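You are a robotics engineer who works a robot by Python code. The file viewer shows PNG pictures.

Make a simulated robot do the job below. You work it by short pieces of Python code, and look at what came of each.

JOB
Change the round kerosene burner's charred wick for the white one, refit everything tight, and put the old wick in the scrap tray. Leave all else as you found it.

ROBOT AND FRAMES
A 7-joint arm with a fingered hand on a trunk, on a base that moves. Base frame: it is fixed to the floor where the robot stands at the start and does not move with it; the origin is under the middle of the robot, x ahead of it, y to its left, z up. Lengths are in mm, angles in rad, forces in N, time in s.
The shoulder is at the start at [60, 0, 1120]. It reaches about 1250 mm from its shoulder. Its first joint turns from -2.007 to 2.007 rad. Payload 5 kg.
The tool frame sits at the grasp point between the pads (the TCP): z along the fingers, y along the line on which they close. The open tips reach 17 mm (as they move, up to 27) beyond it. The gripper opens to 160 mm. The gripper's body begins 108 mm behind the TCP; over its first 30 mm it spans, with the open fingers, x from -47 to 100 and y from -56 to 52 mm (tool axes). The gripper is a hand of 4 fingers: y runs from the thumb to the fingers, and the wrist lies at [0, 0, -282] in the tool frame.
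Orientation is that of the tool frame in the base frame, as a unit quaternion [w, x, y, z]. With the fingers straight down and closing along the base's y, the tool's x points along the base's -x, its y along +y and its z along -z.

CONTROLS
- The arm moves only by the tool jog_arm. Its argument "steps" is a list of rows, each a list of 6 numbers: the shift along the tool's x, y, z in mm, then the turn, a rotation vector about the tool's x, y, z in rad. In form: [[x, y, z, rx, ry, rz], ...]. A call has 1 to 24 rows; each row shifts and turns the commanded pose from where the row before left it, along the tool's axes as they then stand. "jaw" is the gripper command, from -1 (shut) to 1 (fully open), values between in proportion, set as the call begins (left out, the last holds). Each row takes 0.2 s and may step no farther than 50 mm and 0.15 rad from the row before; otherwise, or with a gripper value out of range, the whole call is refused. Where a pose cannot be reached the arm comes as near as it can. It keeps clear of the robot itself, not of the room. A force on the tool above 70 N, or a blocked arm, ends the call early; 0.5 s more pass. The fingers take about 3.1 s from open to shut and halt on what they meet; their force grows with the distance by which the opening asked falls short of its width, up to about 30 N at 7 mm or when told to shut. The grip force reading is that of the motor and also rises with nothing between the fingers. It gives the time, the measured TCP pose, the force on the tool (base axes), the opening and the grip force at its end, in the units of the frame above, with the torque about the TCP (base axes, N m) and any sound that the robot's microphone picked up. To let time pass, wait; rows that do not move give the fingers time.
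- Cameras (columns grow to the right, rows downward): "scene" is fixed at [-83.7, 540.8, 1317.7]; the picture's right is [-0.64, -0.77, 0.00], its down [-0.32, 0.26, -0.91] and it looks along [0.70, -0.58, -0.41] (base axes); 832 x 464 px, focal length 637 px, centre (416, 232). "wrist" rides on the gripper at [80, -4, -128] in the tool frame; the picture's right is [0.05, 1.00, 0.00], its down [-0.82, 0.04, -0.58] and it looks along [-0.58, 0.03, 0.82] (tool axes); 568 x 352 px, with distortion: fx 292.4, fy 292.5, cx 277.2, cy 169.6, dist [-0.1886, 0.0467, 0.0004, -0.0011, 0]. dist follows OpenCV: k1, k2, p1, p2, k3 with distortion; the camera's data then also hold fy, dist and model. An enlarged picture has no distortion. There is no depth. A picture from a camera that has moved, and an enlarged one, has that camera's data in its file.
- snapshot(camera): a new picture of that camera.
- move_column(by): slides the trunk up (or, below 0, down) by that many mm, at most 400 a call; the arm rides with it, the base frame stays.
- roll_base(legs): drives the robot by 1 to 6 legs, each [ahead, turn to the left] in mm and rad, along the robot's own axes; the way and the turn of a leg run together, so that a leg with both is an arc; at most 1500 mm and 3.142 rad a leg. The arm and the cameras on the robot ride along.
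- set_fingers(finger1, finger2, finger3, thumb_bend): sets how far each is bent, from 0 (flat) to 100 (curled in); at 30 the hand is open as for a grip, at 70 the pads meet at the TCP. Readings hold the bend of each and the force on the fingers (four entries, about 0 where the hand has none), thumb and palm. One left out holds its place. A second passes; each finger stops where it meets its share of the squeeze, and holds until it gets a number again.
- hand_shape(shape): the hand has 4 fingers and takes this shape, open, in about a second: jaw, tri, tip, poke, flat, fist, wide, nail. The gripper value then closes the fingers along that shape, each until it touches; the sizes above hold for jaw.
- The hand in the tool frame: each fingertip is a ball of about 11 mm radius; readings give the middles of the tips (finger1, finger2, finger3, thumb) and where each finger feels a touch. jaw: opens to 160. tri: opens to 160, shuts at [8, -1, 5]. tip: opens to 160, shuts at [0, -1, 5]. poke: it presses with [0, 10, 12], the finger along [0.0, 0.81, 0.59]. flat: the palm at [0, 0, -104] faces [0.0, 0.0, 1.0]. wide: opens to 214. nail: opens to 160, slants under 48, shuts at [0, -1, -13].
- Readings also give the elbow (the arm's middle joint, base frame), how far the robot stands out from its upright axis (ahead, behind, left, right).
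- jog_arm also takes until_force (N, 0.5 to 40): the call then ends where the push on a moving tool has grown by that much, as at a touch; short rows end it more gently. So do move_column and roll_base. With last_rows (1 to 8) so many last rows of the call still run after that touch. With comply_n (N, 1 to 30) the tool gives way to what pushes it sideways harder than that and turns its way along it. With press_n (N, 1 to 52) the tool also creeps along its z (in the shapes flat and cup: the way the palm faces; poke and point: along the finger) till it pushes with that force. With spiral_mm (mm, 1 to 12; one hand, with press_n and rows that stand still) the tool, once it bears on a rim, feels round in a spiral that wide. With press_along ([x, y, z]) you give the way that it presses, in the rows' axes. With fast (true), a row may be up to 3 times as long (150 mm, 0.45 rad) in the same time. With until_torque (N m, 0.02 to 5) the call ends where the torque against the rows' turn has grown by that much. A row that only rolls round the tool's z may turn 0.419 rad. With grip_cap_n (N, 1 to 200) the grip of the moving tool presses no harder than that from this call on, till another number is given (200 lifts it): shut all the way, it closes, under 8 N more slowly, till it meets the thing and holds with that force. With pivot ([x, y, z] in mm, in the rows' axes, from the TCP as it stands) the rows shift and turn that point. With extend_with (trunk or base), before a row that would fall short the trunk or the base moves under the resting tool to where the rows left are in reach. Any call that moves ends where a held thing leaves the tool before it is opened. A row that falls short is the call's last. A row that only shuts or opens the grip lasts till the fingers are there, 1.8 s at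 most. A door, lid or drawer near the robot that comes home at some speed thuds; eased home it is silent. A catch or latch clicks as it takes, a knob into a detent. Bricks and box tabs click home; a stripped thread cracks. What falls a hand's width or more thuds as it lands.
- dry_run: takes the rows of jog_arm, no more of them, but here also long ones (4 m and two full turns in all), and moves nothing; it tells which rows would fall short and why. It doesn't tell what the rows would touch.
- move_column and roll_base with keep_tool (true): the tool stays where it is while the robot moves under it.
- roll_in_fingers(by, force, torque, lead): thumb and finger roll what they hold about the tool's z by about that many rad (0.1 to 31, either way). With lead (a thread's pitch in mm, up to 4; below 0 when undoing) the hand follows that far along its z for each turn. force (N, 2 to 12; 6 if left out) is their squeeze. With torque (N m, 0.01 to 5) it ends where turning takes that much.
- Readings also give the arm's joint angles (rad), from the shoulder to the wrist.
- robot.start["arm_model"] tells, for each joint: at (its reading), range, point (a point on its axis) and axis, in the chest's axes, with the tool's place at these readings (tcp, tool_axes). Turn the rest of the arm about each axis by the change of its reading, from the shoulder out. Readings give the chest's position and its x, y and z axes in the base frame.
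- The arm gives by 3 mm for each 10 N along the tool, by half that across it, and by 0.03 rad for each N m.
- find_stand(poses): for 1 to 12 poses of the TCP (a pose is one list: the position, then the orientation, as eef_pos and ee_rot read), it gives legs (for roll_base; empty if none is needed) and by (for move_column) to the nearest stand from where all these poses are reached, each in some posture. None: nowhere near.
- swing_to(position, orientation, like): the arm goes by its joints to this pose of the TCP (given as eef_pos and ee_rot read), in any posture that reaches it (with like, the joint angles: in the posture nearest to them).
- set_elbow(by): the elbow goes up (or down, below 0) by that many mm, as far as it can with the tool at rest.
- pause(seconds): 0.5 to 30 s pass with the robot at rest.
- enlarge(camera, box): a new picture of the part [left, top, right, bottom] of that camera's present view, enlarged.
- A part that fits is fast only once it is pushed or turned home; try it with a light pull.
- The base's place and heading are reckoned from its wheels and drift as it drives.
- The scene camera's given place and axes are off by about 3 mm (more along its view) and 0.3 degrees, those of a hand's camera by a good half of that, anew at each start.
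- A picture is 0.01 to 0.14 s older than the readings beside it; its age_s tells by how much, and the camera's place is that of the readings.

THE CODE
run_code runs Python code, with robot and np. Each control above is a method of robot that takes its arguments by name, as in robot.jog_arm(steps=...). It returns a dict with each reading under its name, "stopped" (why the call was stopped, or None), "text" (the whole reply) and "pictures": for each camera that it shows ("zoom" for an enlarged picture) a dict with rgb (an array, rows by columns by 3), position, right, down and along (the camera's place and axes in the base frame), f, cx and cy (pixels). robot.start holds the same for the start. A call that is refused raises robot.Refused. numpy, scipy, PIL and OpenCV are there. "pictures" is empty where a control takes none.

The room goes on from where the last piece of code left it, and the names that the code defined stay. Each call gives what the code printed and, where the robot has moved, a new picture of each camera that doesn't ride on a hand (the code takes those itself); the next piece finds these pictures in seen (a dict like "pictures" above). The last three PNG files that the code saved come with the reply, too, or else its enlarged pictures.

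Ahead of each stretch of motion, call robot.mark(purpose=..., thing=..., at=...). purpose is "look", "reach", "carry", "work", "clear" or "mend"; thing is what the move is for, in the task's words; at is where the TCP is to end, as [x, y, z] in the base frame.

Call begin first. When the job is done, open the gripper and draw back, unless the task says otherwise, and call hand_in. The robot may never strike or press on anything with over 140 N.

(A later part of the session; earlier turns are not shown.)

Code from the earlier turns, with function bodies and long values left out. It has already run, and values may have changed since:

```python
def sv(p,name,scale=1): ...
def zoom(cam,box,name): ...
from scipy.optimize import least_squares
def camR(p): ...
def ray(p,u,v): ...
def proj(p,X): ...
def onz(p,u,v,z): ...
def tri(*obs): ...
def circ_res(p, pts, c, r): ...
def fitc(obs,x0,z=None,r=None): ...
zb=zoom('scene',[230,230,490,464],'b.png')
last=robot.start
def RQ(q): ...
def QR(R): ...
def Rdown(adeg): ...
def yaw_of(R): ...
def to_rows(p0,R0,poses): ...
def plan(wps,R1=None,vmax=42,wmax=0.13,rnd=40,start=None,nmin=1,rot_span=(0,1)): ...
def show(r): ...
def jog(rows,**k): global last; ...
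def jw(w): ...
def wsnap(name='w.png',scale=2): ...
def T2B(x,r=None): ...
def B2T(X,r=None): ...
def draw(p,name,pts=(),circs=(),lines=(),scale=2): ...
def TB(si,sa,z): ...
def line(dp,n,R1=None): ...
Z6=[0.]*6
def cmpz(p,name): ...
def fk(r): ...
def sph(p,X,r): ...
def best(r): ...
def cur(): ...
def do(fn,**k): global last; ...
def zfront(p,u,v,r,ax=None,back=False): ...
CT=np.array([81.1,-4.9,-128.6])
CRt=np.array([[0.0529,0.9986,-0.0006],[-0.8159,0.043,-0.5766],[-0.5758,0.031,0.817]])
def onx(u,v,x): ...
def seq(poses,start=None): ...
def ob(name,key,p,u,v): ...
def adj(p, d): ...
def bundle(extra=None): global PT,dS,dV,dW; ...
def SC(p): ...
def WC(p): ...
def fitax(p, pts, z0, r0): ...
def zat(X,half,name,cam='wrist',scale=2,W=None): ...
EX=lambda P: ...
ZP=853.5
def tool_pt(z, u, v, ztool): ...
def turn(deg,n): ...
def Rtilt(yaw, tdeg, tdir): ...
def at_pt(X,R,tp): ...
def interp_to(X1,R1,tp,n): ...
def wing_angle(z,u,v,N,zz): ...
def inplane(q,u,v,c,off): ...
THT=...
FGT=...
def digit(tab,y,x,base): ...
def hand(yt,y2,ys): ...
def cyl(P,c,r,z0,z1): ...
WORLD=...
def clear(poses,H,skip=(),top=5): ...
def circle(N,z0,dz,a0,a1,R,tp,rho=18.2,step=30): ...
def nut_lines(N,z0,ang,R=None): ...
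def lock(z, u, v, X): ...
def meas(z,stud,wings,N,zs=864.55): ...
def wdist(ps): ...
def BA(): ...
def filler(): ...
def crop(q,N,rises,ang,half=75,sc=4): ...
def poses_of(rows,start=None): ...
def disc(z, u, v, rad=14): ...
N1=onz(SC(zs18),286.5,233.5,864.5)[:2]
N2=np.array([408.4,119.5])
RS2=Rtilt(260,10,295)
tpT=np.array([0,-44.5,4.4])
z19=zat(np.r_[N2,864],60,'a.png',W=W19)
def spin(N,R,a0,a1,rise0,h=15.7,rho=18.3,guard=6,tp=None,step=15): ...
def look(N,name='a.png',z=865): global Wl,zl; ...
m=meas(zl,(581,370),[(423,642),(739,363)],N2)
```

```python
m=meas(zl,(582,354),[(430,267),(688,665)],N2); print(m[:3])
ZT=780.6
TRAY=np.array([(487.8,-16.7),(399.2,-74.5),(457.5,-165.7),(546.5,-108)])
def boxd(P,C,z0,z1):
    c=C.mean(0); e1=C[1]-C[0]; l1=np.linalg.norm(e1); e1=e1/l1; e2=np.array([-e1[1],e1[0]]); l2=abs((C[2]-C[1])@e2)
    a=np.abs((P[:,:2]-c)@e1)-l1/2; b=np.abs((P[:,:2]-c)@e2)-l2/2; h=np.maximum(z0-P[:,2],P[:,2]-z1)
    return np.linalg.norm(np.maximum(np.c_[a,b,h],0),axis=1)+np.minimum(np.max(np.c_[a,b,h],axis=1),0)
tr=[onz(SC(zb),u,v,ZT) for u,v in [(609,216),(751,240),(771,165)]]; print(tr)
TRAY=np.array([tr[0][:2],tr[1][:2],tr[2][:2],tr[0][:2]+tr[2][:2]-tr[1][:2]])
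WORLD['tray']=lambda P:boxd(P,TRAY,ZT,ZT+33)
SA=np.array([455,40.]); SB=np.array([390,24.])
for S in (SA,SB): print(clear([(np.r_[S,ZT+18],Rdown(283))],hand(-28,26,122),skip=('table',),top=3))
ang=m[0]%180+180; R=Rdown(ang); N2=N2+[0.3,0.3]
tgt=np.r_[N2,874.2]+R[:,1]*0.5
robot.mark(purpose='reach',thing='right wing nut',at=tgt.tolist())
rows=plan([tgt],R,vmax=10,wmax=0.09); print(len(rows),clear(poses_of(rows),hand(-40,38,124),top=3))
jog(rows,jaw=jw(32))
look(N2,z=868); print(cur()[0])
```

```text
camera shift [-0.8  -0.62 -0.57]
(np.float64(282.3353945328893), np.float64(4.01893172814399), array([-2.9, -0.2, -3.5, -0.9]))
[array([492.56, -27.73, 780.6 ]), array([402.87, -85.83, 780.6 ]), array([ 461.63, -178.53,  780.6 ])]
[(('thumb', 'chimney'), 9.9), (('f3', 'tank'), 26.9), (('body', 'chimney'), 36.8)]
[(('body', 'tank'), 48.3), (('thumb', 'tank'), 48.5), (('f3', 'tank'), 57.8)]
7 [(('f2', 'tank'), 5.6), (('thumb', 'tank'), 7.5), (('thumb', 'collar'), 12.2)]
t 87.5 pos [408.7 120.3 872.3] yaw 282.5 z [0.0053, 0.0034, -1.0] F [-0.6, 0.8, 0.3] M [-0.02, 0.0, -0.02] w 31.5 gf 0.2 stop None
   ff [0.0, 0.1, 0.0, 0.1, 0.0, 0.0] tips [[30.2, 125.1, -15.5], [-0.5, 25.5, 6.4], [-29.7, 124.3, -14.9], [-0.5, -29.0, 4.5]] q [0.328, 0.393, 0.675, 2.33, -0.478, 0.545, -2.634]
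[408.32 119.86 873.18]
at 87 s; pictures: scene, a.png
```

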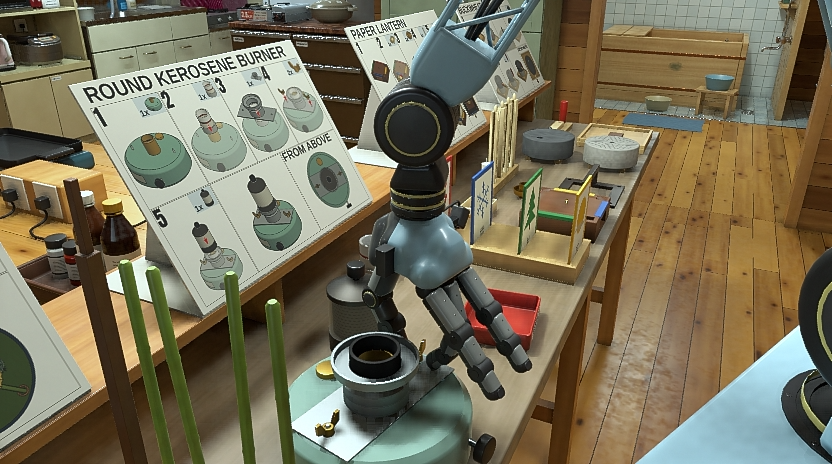

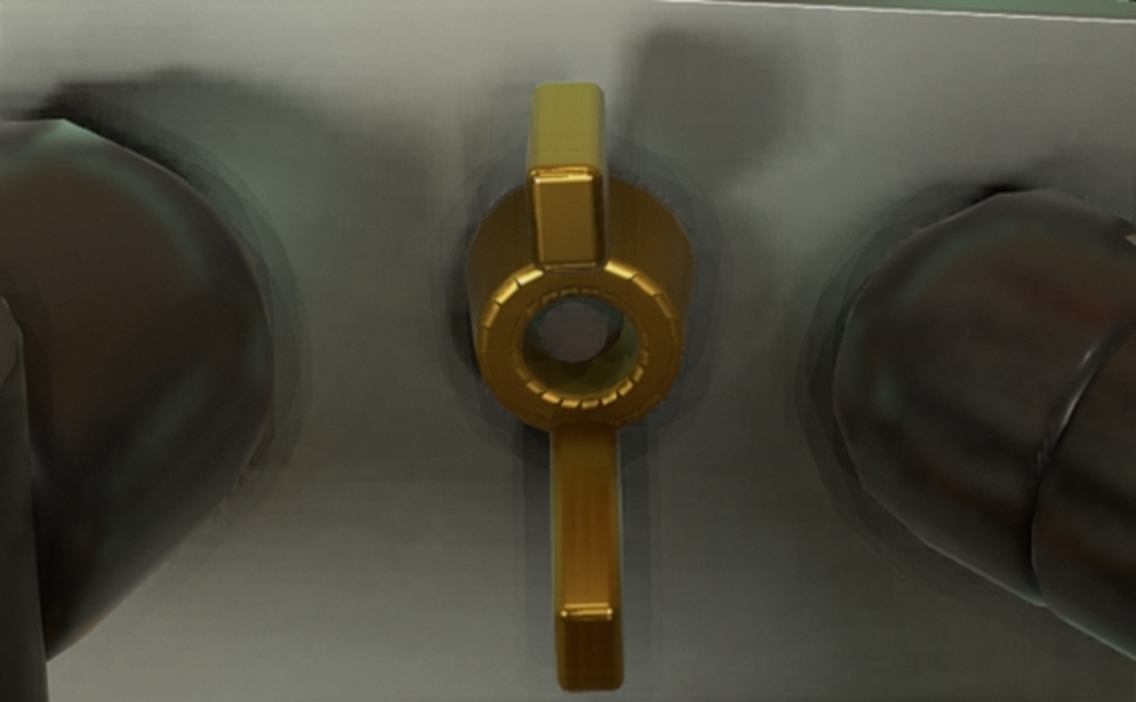

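```python
def nut_in_tool(z,hub,w_out,w_in):
    # nut base centre (tool frame) and wing direction from hub-top centre and the two wing tops, nut upright along tool z
    q=dict(z); q.update(position=CT,right=CRt[0],down=CRt[1],along=CRt[2]); q=adj(q,dW)
    def f(x):
        c=x[:3]; d=np.array([np.cos(x[3]),np.sin(x[3]),0])*13.85
        return np.r_[proj(q,c-[0,0,8.6])[0]-np.array(hub)/2,proj(q,c+d-[0,0,19.7])[0]-np.array(w_out)/2,proj(q,c-d-[0,0,19.7])[0]-np.array(w_in)/2]
    s=least_squares(f,[0,0,16,0]); return s.x[:3],np.degrees(s.x[3]),np.round(s.fun,1)
print(nut_in_tool(zl,(580,349),(567,217),(590,650)))
d=tool_pt(zl,580/2,349/2,cur()[0][2]-866.1); print(d)
jog([[d[0],d[1]+0.5,0,0,0,0]],jaw=jw(20))
jog([Z6],jaw=-1,grip_cap_n=10)
look(N2,z=868);
```

```text
(array([ 0.97,  0.04, 15.58]), np.float64(-5.75650589905091), array([-0.3, -2.5,  0.1,  1.6,  0.1,  0.7]))
[0.58 0.1  7.08]
t 88.8 pos [408.6 119.3 873.2] yaw 282.3 z [0.0053, 0.0034, -1.0] F [-0.8, 0.2, 0.1] M [-0.02, -0.03, 0.02] w 19.4 gf 0.1 stop None
   ff [0.0, 0.0, 0.2, 0.1, 0.0, 0.0] tips [[29.9, 124.1, -13.7], [-0.1, 20.2, 6.2], [-29.7, 124.3, -14.9], [-0.3, -22.1, 4.4]] q [0.33, 0.391, 0.675, 2.332, -0.478, 0.543, -2.635]
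t 90.1 pos [408.4 119.2 873.4] yaw 282.3 z [0.0053, 0.0034, -1.0] F [0.1, -0.5, 1.6] M [0.0, -0.02, -0.01] w 9.0 gf 10.3 stop None
   ff [0.0, 8.9, 0.0, 0.0, 8.4, 0.0] tips [[30.0, 114.7, -5.8], [0.3, 14.4, 7.1], [-30.8, 114.5, -6.3], [0.2, -16.0, 3.3]] q [0.33, 0.391, 0.675, 2.332, -0.476, 0.543, -2.635]
   >> ['mean force: [-0.23, -0.17, 0.31]', 'touch: [-, [-0.3, 6.3, 7.5], -, [-1.4, -7.2, 7.5]]']
at 90 s; pictures: scene, a.png
```

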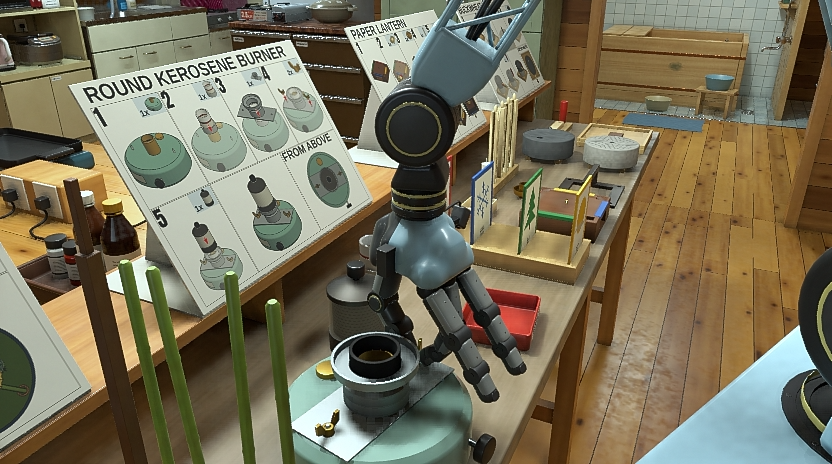

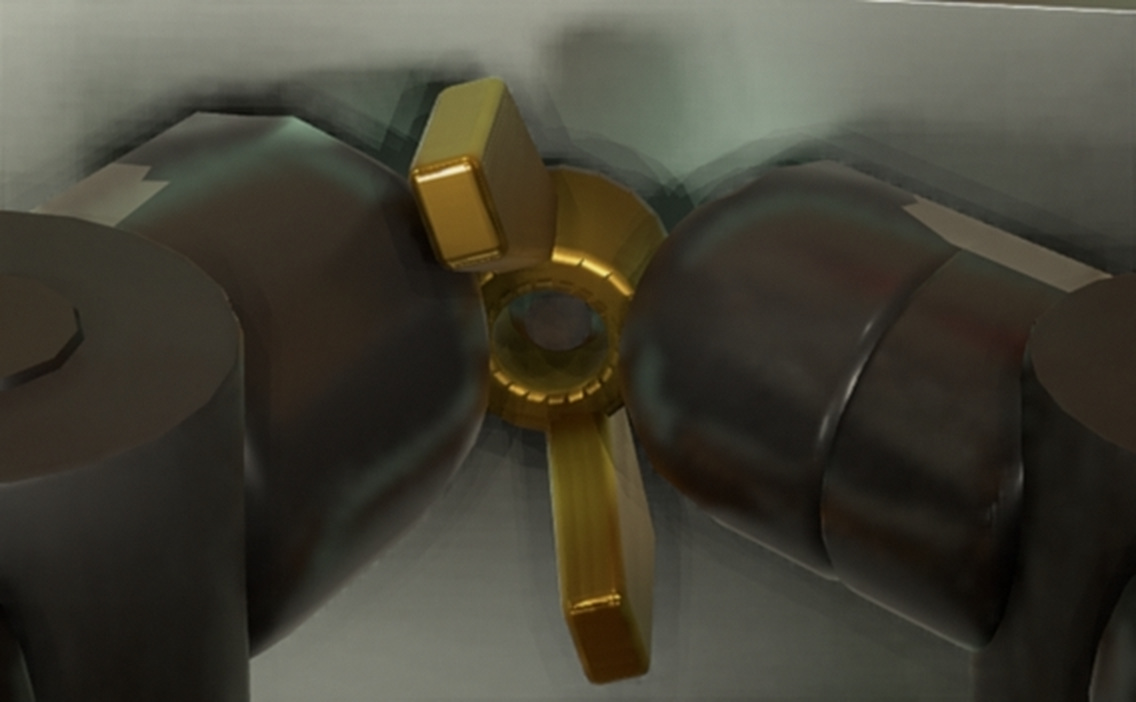

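```python
robot.mark(purpose='carry',thing='right wing nut',at=[SA[0],SA[1],ZT+17.5])
jog(line([0,0,14],5),until_force=4)
look(N2,z=875); sv(Wl,'w.png',2)
```

```text
t 91.2 pos [407.  120.2 878.2] yaw 282.5 z [0.0053, 0.0034, -1.0] F [-3.5, 0.7, 4.2] M [-0.03, 0.05, 0.01] w 6.1 gf 9.5 stop stopped in row 3: the force on the tool changed by as much as was asked; the commanded pose now lies on the row's line, as far along as the tool got
   ff [0.0, 8.5, 0.0, 0.1, 3.9, 0.0] tips [[30.2, 98.8, 2.8], [-0.2, 7.9, 3.9], [-30.0, 98.1, 2.7], [0.1, -12.1, 2.2]] q [0.342, 0.38, 0.689, 2.33, -0.461, 0.555, -2.648]
   >> ['touch: [-, [0.6, 4.8, 13.0], -, [2.6, -4.3, 7.6]]', "stopped in row 3: the force on the tool changed by as much as was asked; the commanded pose now lies on the row's line, as far along as the tool got"]
at 91 s; pictures: scene, a.png, w.png
```

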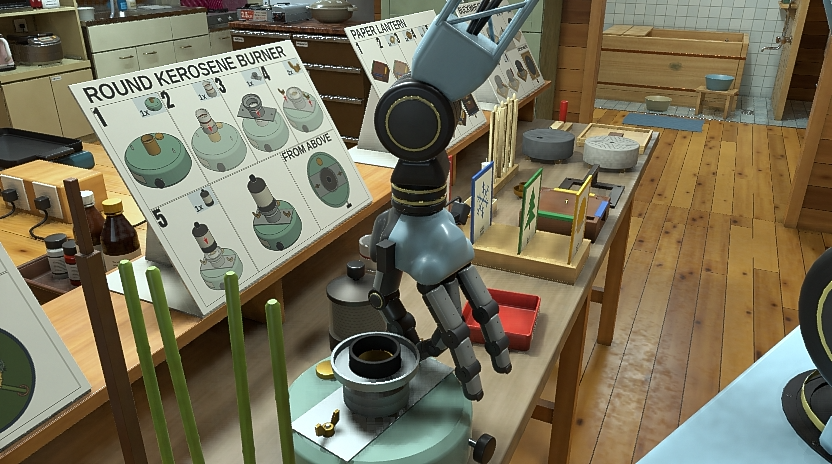

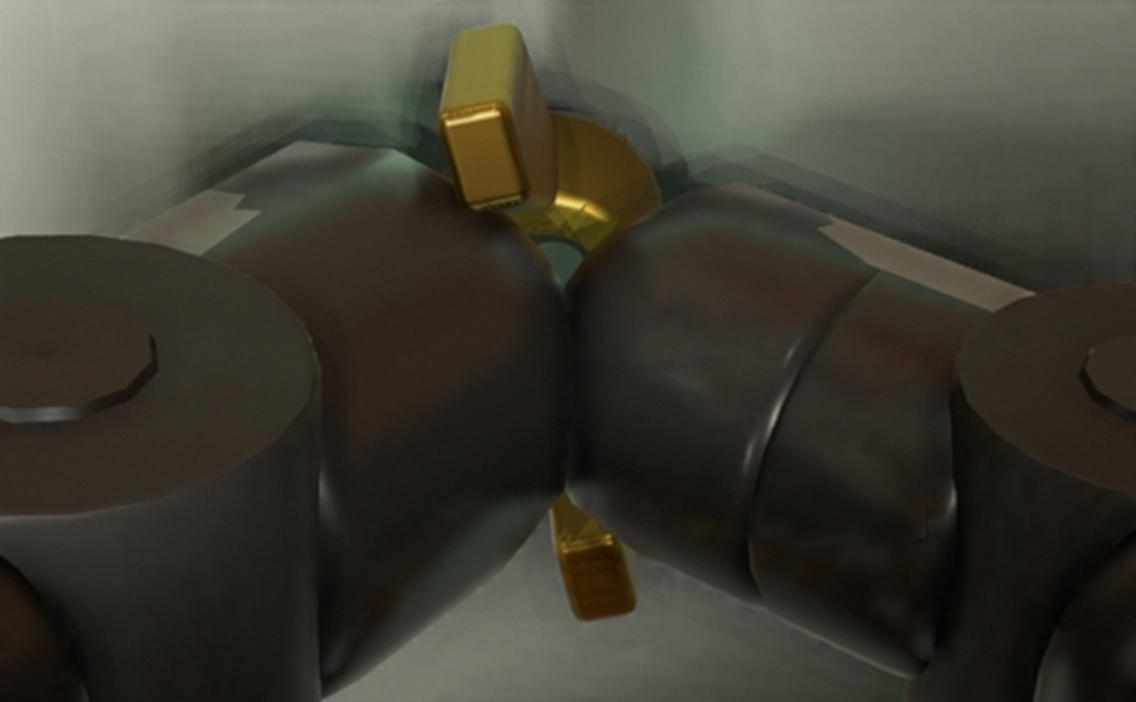

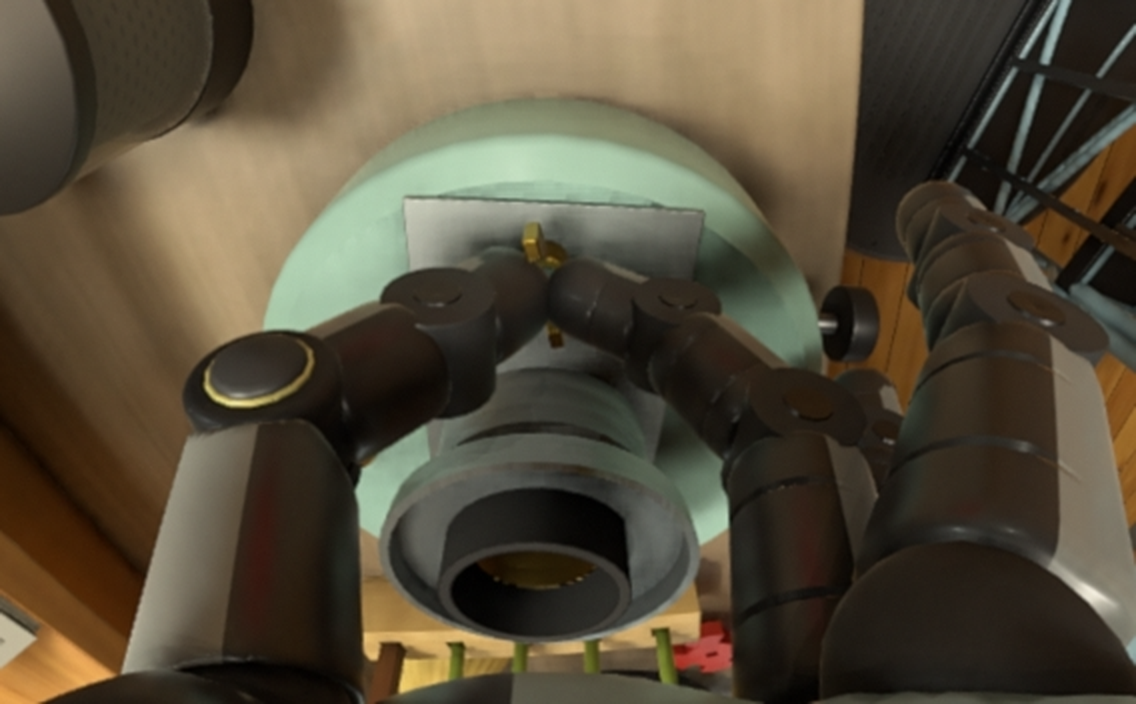

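```python
def Rpinch(yaw): return Rtilt(yaw,3.5,yaw+90)
tpP=np.array([0,-0.8,4.65])
robot.mark(purpose='mend',thing='right wing nut',at=[N2[0],N2[1],871.2])
R=Rpinch(290); pe,_=at_pt(np.r_[N2+[0.3,-0.2],866.7],R,tpP)
jog([Z6]*2+plan([pe],R,vmax=3),jaw=jw(27))
look(N2,z=868); print(cur()[0])
```

```text
t 94.2 pos [410.5 119.4 871.7] yaw 290.3 z [-0.0519, -0.015, -0.9985] F [1.4, -0.7, 10.1] M [0.06, -0.28, -0.06] w 28.2 gf 0.1 stop None
   ff [0.0, 0.0, 0.0, 0.0, 9.9, 0.0] tips [[30.7, 125.3, -14.9], [-0.1, 23.6, 5.8], [-30.0, 124.6, -14.6], [0.2, -24.8, 1.9]] q [0.356, 0.436, 0.717, 2.286, -0.487, 0.632, -2.761]
   >> ['touch: [-, -, -, [0.4, -28.4, 17.6]]']
[410.57 119.19 872.9 ]
at 94 s; pictures: scene, a.png
```

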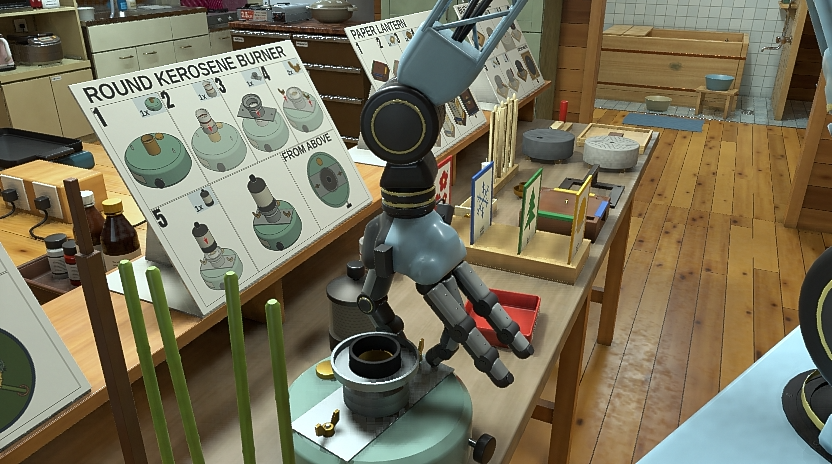

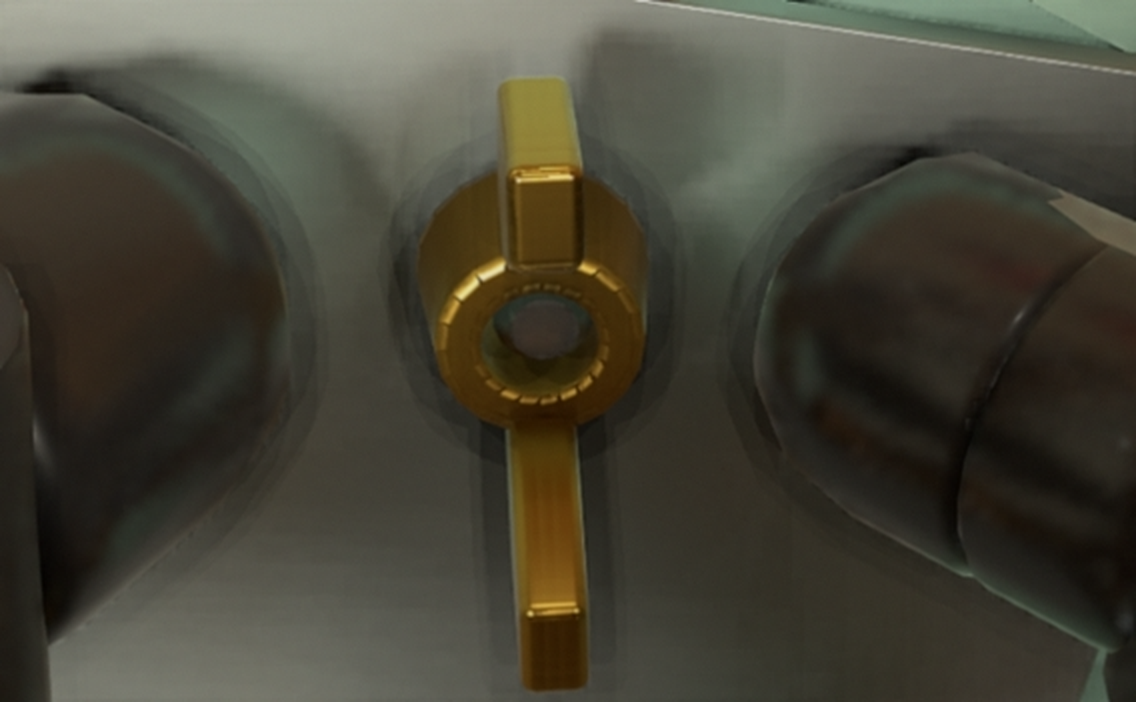

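```python
print(nut_in_tool(zl,(541,346),(546,217),(553,650)))
X=onz(WC(zl),541/2,346/2,866.3); print(X, 'stud',onz(WC(zl),545/2,328/2,864.55))
p,R=cur(); print((X-p)@R)
d=tool_pt(zl,541/2,346/2,p[2]-866.3); print(d)
jog([[d[0],d[1]+0.5,-2.0,0,0,0],Z6],jaw=jw(20))
print(cur()[0])
jog([Z6],jaw=-1,grip_cap_n=5)
look(N2,z=868);
```

```text
(array([-0.68,  0.46, 14.98]), np.float64(-4.000803310827507), array([ 2.8, -2.4, -1.3,  1.5, -1.4,  0.7]))
[409.6  120.74 866.3 ] stud [409.35 120.48 864.55]
[-1.78  0.01  6.62]
[-1.15  0.16  6.6 ]
t 95.1 pos [408.  120.3 871.4] yaw 290.2 z [-0.0597, -0.0193, -0.998] F [-2.7, -0.2, 0.9] M [0.0, 0.02, 0.02] w 19.9 gf 0.1 stop None
   ff [0.1, 4.2, 0.1, 0.0, 2.3, 0.0] tips [[29.8, 115.2, -8.4], [-0.1, 13.3, 2.6], [-29.6, 115.4, -6.9], [0.2, -17.4, 2.0]] q [0.354, 0.438, 0.717, 2.286, -0.485, 0.637, -2.763]
   >> ['touch: [-, [0.7, 6.5, 5.9], -, [-1.0, -7.2, 4.9]]']
[408.42 119.76 872.18]
t 96.3 pos [408.4 120.4 871.9] yaw 290.2 z [-0.0597, -0.0193, -0.998] F [-1.5, -1.4, 1.4] M [0.03, -0.01, 0.0] w 14.7 gf 5.3 stop None
   ff [0.0, 2.7, 0.1, 0.1, 1.6, 0.1] tips [[29.4, 105.1, -1.3], [0.3, 15.1, 5.1], [-29.7, 104.6, -1.2], [-0.2, -18.2, 3.4]] q [0.354, 0.438, 0.717, 2.286, -0.483, 0.639, -2.763]
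   >> ['mean force: [-0.89, -0.77, 0.97]', 'touch: [-, [0.6, 5.8, 6.9], -, [0.2, -9.5, 8.6]]']
at 96 s; pictures: scene, a.png
```

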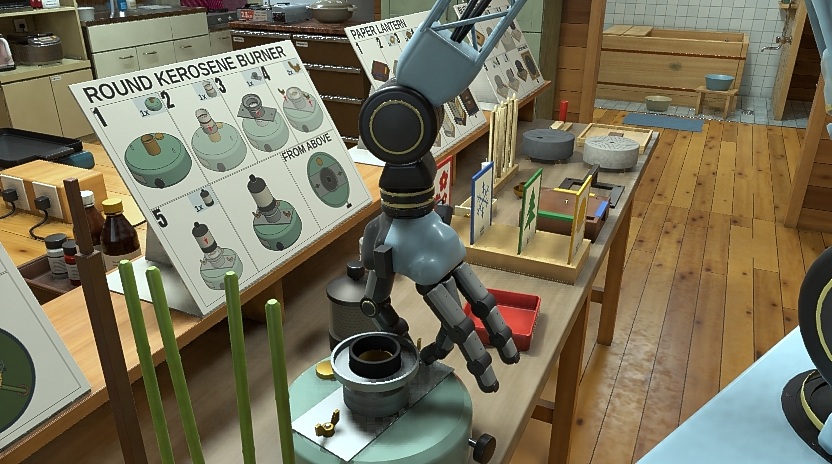

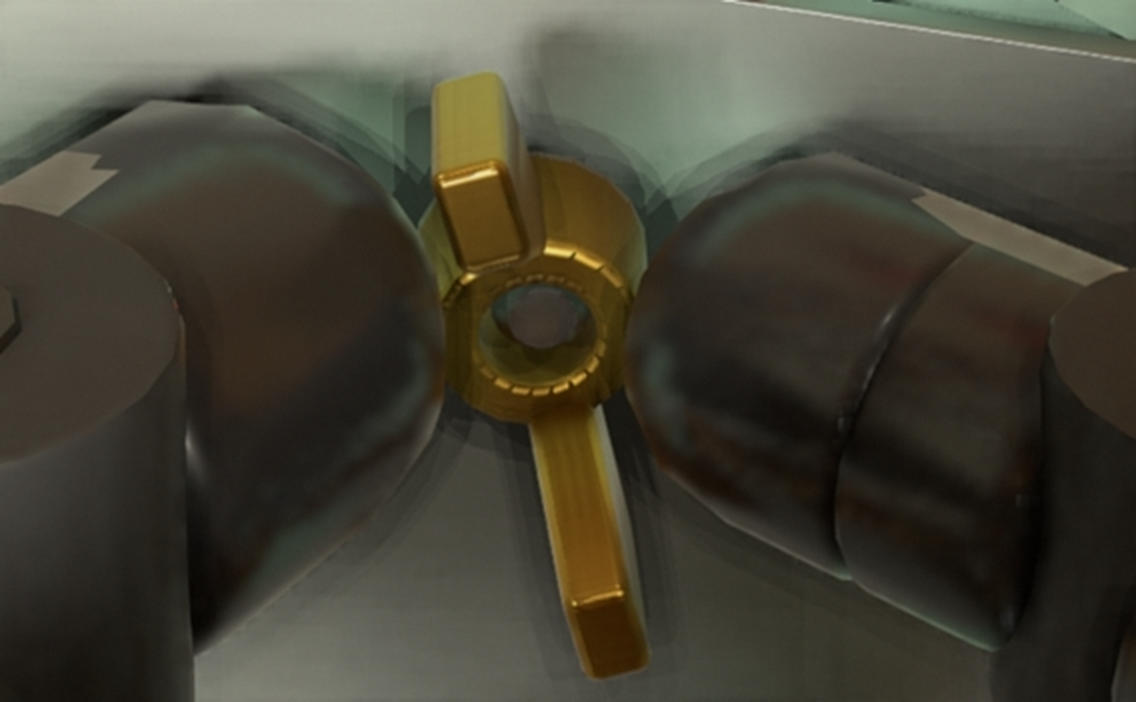

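```python
robot.mark(purpose='carry',thing='right wing nut',at=[SA[0],SA[1],ZT+18.5])
p,R=cur(); X=p+R@tpP
jog(interp_to(X+[0,0,4],Rpinch(295),tpP,5),until_force=4)
look(N2,z=871); print(cur()[0])
```

```text
t 97.6 pos [407.8 120.6 876.7] yaw 294.6 z [-0.0533, -0.0275, -0.9982] F [-0.7, -0.1, 0.0] M [-0.02, 0.0, 0.05] w 13.0 gf 5.0 stop None
   ff [0.0, 2.9, 0.0, 0.0, 2.7, 0.0] tips [[29.7, 100.2, 1.7], [0.2, 13.3, 4.8], [-29.7, 100.0, 1.7], [-0.6, -16.5, 2.6]] q [0.365, 0.431, 0.737, 2.288, -0.503, 0.648, -2.815]
   >> ['touch: [-, [0.8, 6.2, 6.9], -, [-0.4, -6.9, 7.2]]']
[408.13 119.67 876.91]
at 98 s; pictures: scene, a.png
```

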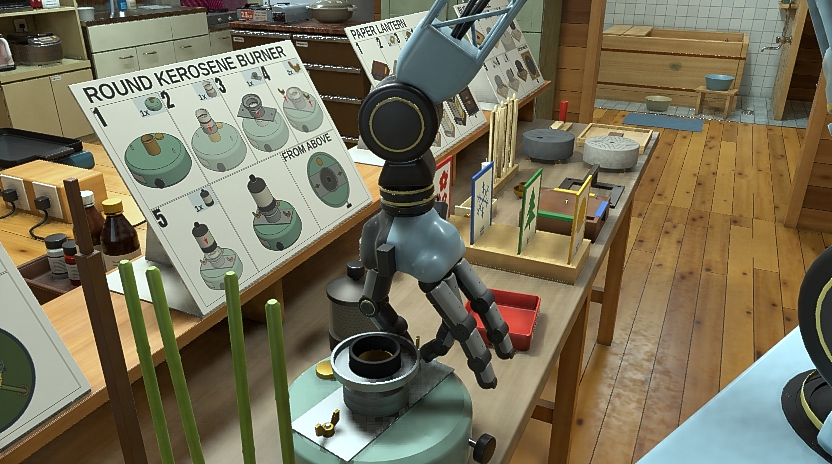

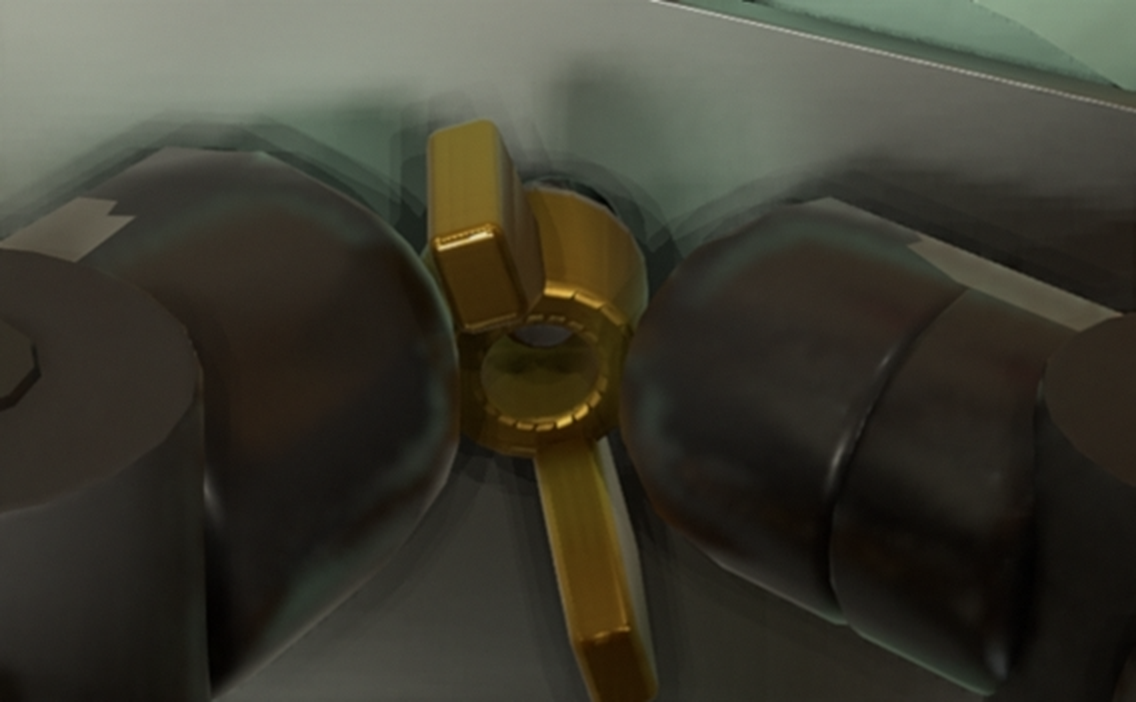

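```python
p,R=cur()
rows=line([0,0,2],1)+line([0,0,4],1)
st=poses_of(rows)[-1]
rows+=plan([p+[0,0,22],(SA[0]-4,SA[1]+6,p[2]+18),(SA[0],SA[1],ZT+32)],Rpinch(285),vmax=24,rnd=30,start=st)
print(clear(poses_of(rows),hand(-17,14,100),top=3))
jog(rows)
Wl=wsnap(); zl=zat(cur()[0]+cur()[1]@[0,0,7],60,'a.png',W=Wl); print(cur()[0])
```

```text
[(('thumb', 'chimney'), 11.3), (('thumb', 'tank'), 12.4), (('f2', 'tank'), 12.8)]
t 100.3 pos [454.5  41.  811.7] yaw 285.0 z [-0.0637, -0.0141, -0.9979] F [0.3, -0.5, -0.6] M [-0.01, 0.03, -0.01] w 13.0 gf 5.2 stop None
   ff [0.1, 2.8, 0.0, 0.0, 2.8, 0.0] tips [[29.7, 100.2, 1.7], [0.2, 13.3, 4.8], [-29.7, 100.0, 1.7], [0.2, -18.1, 3.4]] q [0.471, 0.607, 0.665, 2.224, -0.688, 0.602, -2.684]
   >> ['touch: [-, [1.4, 5.9, 8.5], -, [-1.0, -7.1, 6.5]]']
[453.56  40.94 811.65]
at 100 s; pictures: scene, w.png, a.png
```

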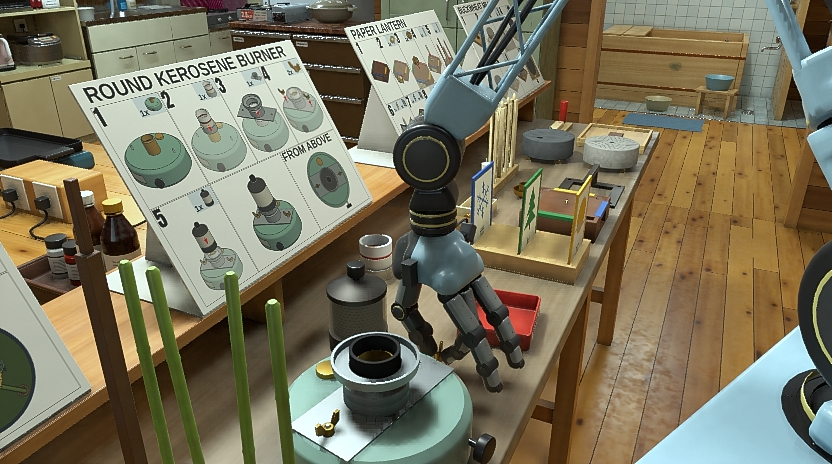

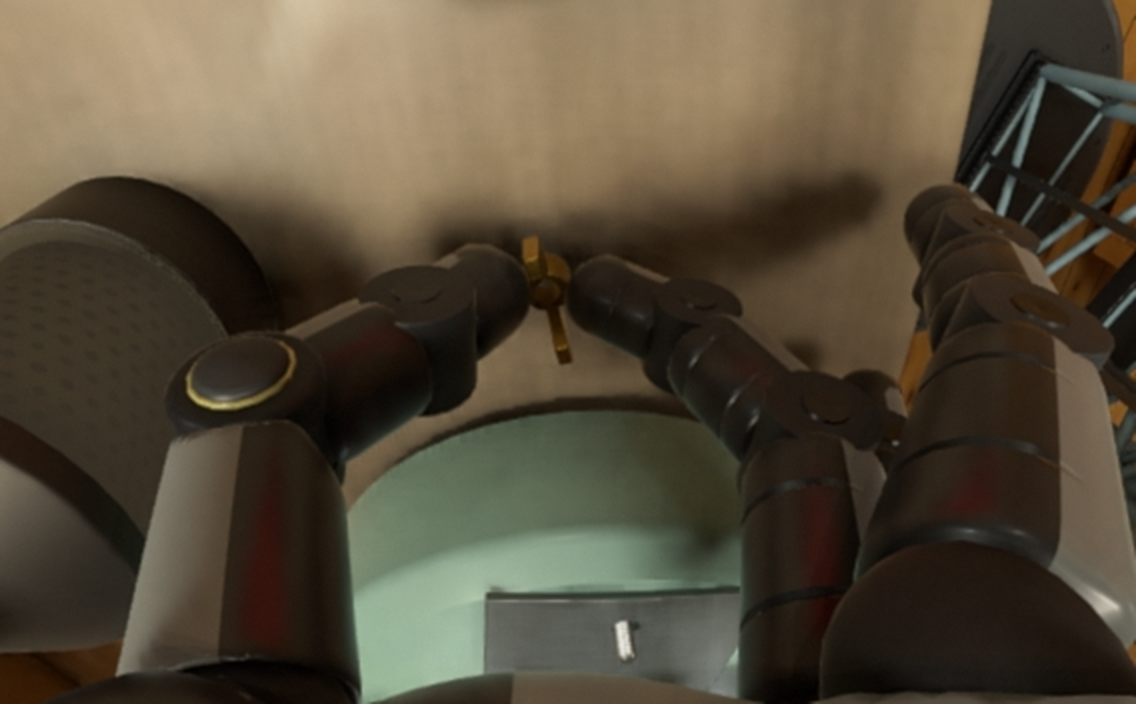

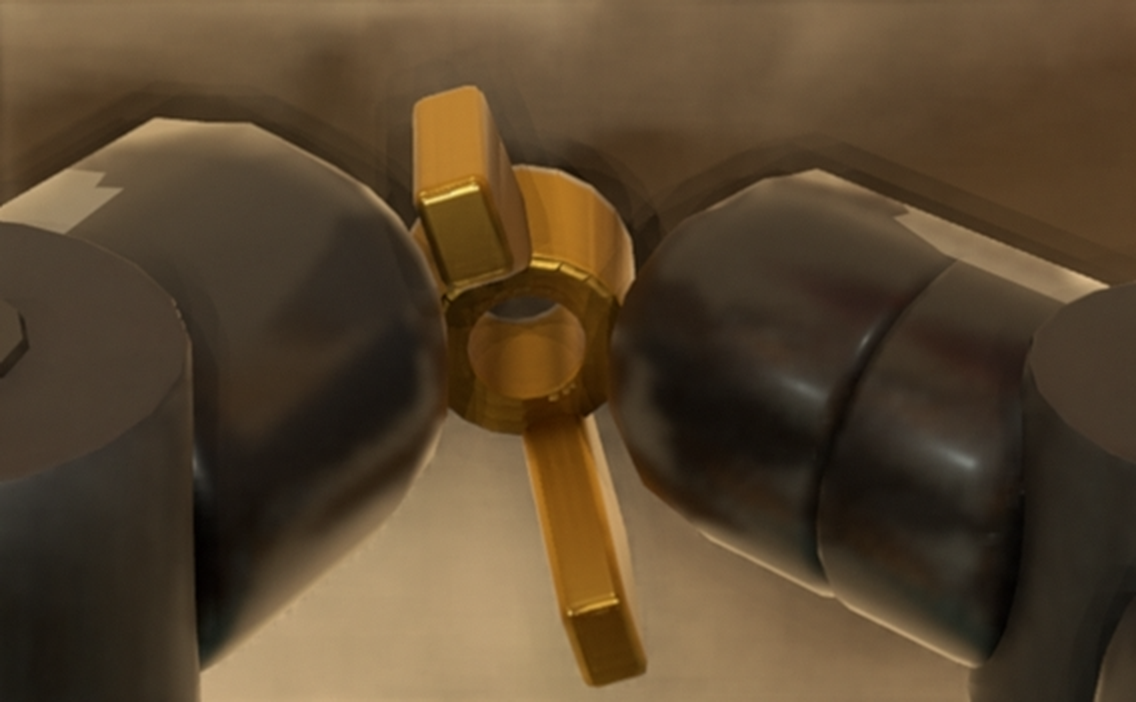

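```python
jog(line([0,0,-9],2)+line([0,0,-7],5),until_force=2)
print(cur()[0]); TA=cur()
robot.mark(purpose='clear',thing='right wing nut',at=[SA[0],SA[1],ZT+60])
jog([[0,0,-0.5,0,0,0],Z6,Z6],jaw=jw(30))
Wl=wsnap(None); zl=zat(cur()[0]+cur()[1]@[0,0,9],60,'a.png',W=Wl); print(cur()[0]); PA=last
```

```text
t 102.1 pos [455.5  41.  798.4] yaw 285.0 z [-0.0637, -0.0141, -0.9979] F [-0.8, -0.1, 1.4] M [-0.01, -0.01, -0.01] w 10.9 gf 5.2 stop stopped in row 7: the force on the tool changed by as much as was asked; the commanded pose now lies on the row's line, as far along as the tool got
   ff [0.1, 2.8, 0.0, 0.1, 2.1, 0.0] tips [[29.7, 100.2, 1.7], [0.2, 13.3, 4.8], [-29.7, 100.0, 1.7], [0.5, -16.7, 2.9]] q [0.452, 0.627, 0.641, 2.222, -0.712, 0.581, -2.663]
   >> ['touch: [-, [-1.4, 7.1, 9.6], -, [0.3, -5.0, 6.9]]', "stopped in row 7: the force on the tool changed by as much as was asked; the commanded pose now lies on the row's line, as far along as the tool got"]
[455.03  40.75 799.34]
t 104.2 pos [455.6  41.2 801.3] yaw 285.1 z [-0.0593, -0.015, -0.9981] F [-0.8, -0.4, 4.7] M [0.05, -0.14, -0.01] w 30.8 gf 0.1 stop None
   ff [0.0, 0.1, 0.0, 0.0, 4.7, 0.0] tips [[30.6, 123.8, -13.3], [0.0, 25.5, 7.3], [-30.2, 124.7, -15.0], [0.4, -30.5, 4.7]] q [0.454, 0.623, 0.642, 2.225, -0.712, 0.579, -2.663]
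   >> ['mean force: [-0.85, -0.52, 3.69]', 'touch: [-, -, -, [1.8, -33.0, 19.3]]']
[454.6   40.45 801.11]
at 104 s; pictures: scene, a.png
```

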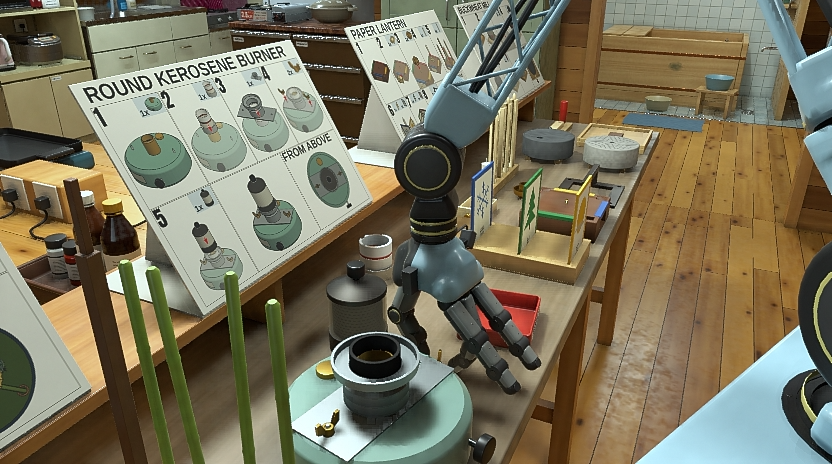

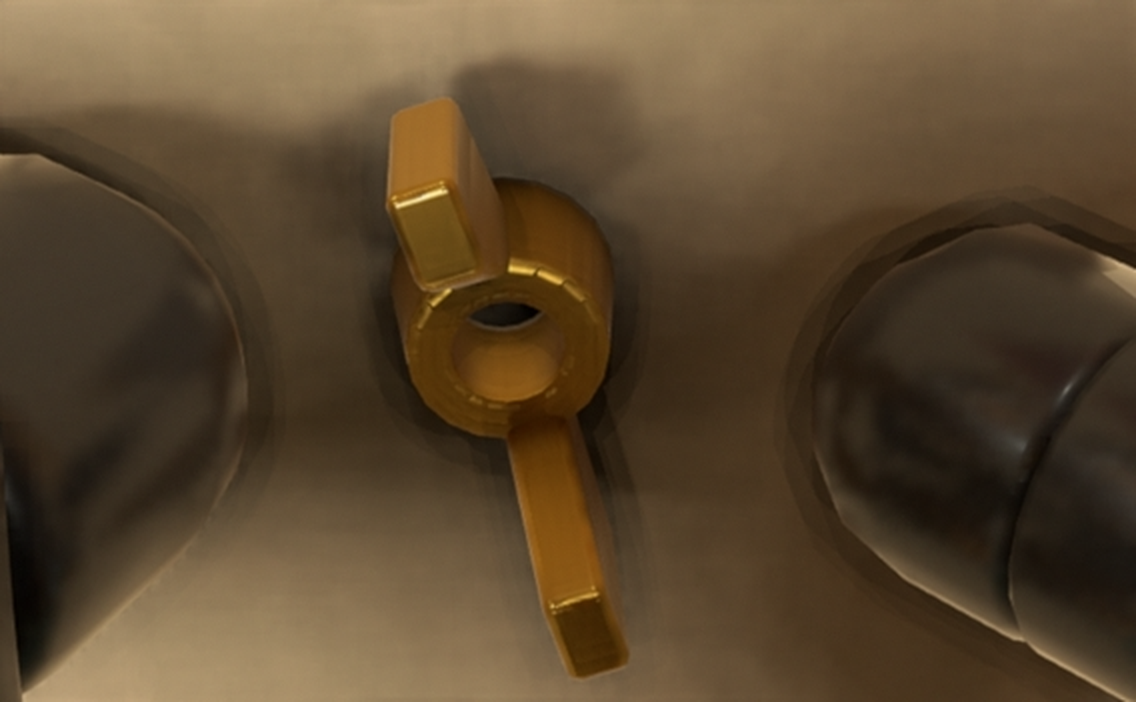

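```python
def nut_pose(z,hub,w1,w2,z0):
    q=WC(z); c=onz(q,hub[0]/2,hub[1]/2,z0+8.6); a=onz(q,w1[0]/2,w1[1]/2,z0+19.7); b=onz(q,w2[0]/2,w2[1]/2,z0+19.7)
    return c[:2],((a+b)/2)[:2],np.degrees(np.arctan2(*(a-b)[1::-1]))%360,np.linalg.norm(a-b)
NA=nut_pose(zl,(508,352),(434,235),(590,636),ZT); print(NA)
def hand(yt,y2,ys):
    H={'thumb':digit(THT,yt,0,-42),'f2':digit(FGT,y2,0,42),'f1':digit(FGT,ys,30,42),'f3':digit(FGT,ys,-30,42)}
    H['body']=np.array([[0,0,z,r] for z,r in [(-140,62),(-170,55),(-210,42),(-250,50),(-282,60),(-320,55)]]+[[-44,0,-160,18],[82,-4,-134,20],[60,-4,-140,14]])
    return H
for yaw,t,td in [(305,8,100),(305,10,90),(310,9,85),(300,10,95)]:
    R=Rtilt(yaw,t,td); ps=circle(N1,869.3,0,40,400,R,tpT)
    print(yaw,t,td,round(wdist(ps)),clear(ps,hand(-44.5,42.5,124),top=6))
```

```text
(array([456.71,  42.67]), array([456.84,  42.32]), np.float64(305.8564702133925), np.float64(27.882118615446462))
305 8 100 450 [(('thumb', 'collar'), 6.3), (('thumb', 'tank'), 6.9), (('f2', 'tank'), 10.2), (('thumb', 'neck'), 11.5), (('thumb', 'wick'), 20.7), (('f2', 'collar'), 21.1)]
305 10 90 462 [(('thumb', 'tank'), 6.9), (('thumb', 'collar'), 7.1), (('thumb', 'neck'), 11.5), (('f2', 'tank'), 13.8), (('f2', 'collar'), 19.6), (('thumb', 'wick'), 20.7)]
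310 9 85 462 [(('thumb', 'tank'), 6.9), (('thumb', 'collar'), 7.5), (('thumb', 'neck'), 11.5), (('f2', 'collar'), 13.3), (('f2', 'tank'), 14.7), (('f2', 'neck'), 19.7)]
300 10 95 459 [(('thumb', 'collar'), 6.3), (('thumb', 'tank'), 6.9), (('thumb', 'neck'), 11.5), (('f2', 'tank'), 11.5), (('body', 'sticks'), 18.8), (('thumb', 'wick'), 20.7)]
at 104 s; pictures: none, as the robot has not moved
```

```python
RS1=Rtilt(305,9,93)
pe=circle(N1,869.3,0,40,41,RS1,tpT,rho=19)[0][0]
p,R=cur()
rows=plan([p+[-4,0,95],(405,150,965),pe+[0,0,80],pe+[0,0,45]],RS1,vmax=38,rnd=60,rot_span=(0.25,0.9))
print(len(rows),clear(poses_of(rows),hand(-44.5,42.5,124),skip=('table',),top=4))
print(robot.dry_run(steps=rows)['text'])
```

```text
12 [(('thumb', 'chimney'), -0.4), (('f2', 'collar'), 26.1), (('thumb', 'wick'), 27.6), (('thumb', 'collar'), 29.3)]
every row is in reach
fingertips at the last pose, as now bent (base frame): [[268.0, 168.0, 950.0], [331.0, 245.0, 916.0], [233.0, 216.0, 943.0], [377.0, 277.0, 915.0]]
at 104 s; pictures: scene
```

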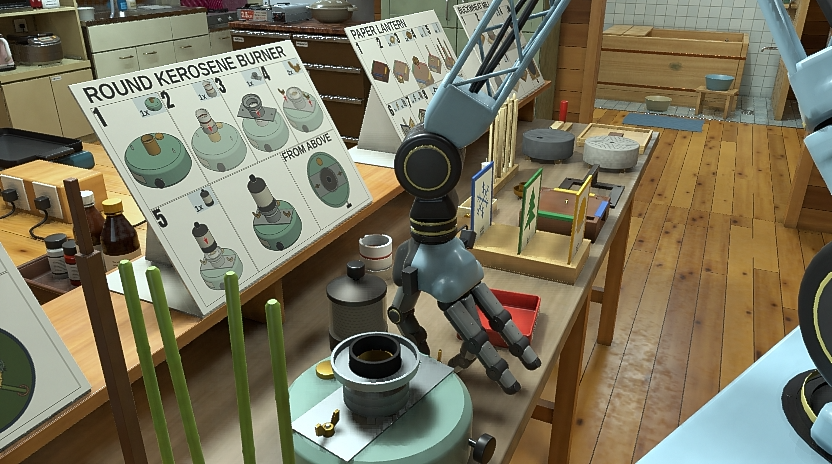

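```python
rows=plan([p+[-7,-2,25],p+[-32,0,105],(400,130,968),pe+[0,0,80],pe+[0,0,45]],RS1,vmax=38,rnd=50,rot_span=(0.25,0.9))
print(len(rows),clear(poses_of(rows),hand(-44.5,42.5,124),skip=('table',),top=4))
robot.mark(purpose='reach',thing='left wing nut',at=pe.tolist())
jog(rows,jaw=jw(64))
Wl=wsnap(); zl=zat(np.r_[N1,864],60,'a.png',W=Wl); print(cur()[0])
```

```text
12 [(('thumb', 'chimney'), 2.8), (('f2', 'collar'), 26.1), (('thumb', 'wick'), 28.3), (('thumb', 'collar'), 29.3)]
t 107.1 pos [352.8 261.7 920.7] yaw 305.3 z [0.0082, -0.1571, -0.9875] F [-0.2, 0.0, -0.4] M [-0.02, 0.03, -0.03] w 63.6 gf 0.0 stop None
   ff [0.0, 0.1, 0.0, 0.0, 0.0, 0.0] tips [[30.6, 123.8, -13.3], [0.4, 41.8, 5.5], [-30.2, 124.7, -15.0], [0.5, -44.2, 3.6]] q [0.094, 0.422, 0.901, 2.227, -0.606, 0.853, -2.522]
[352.01 261.74 921.06]
at 107 s; pictures: scene, w.png, a.png
```

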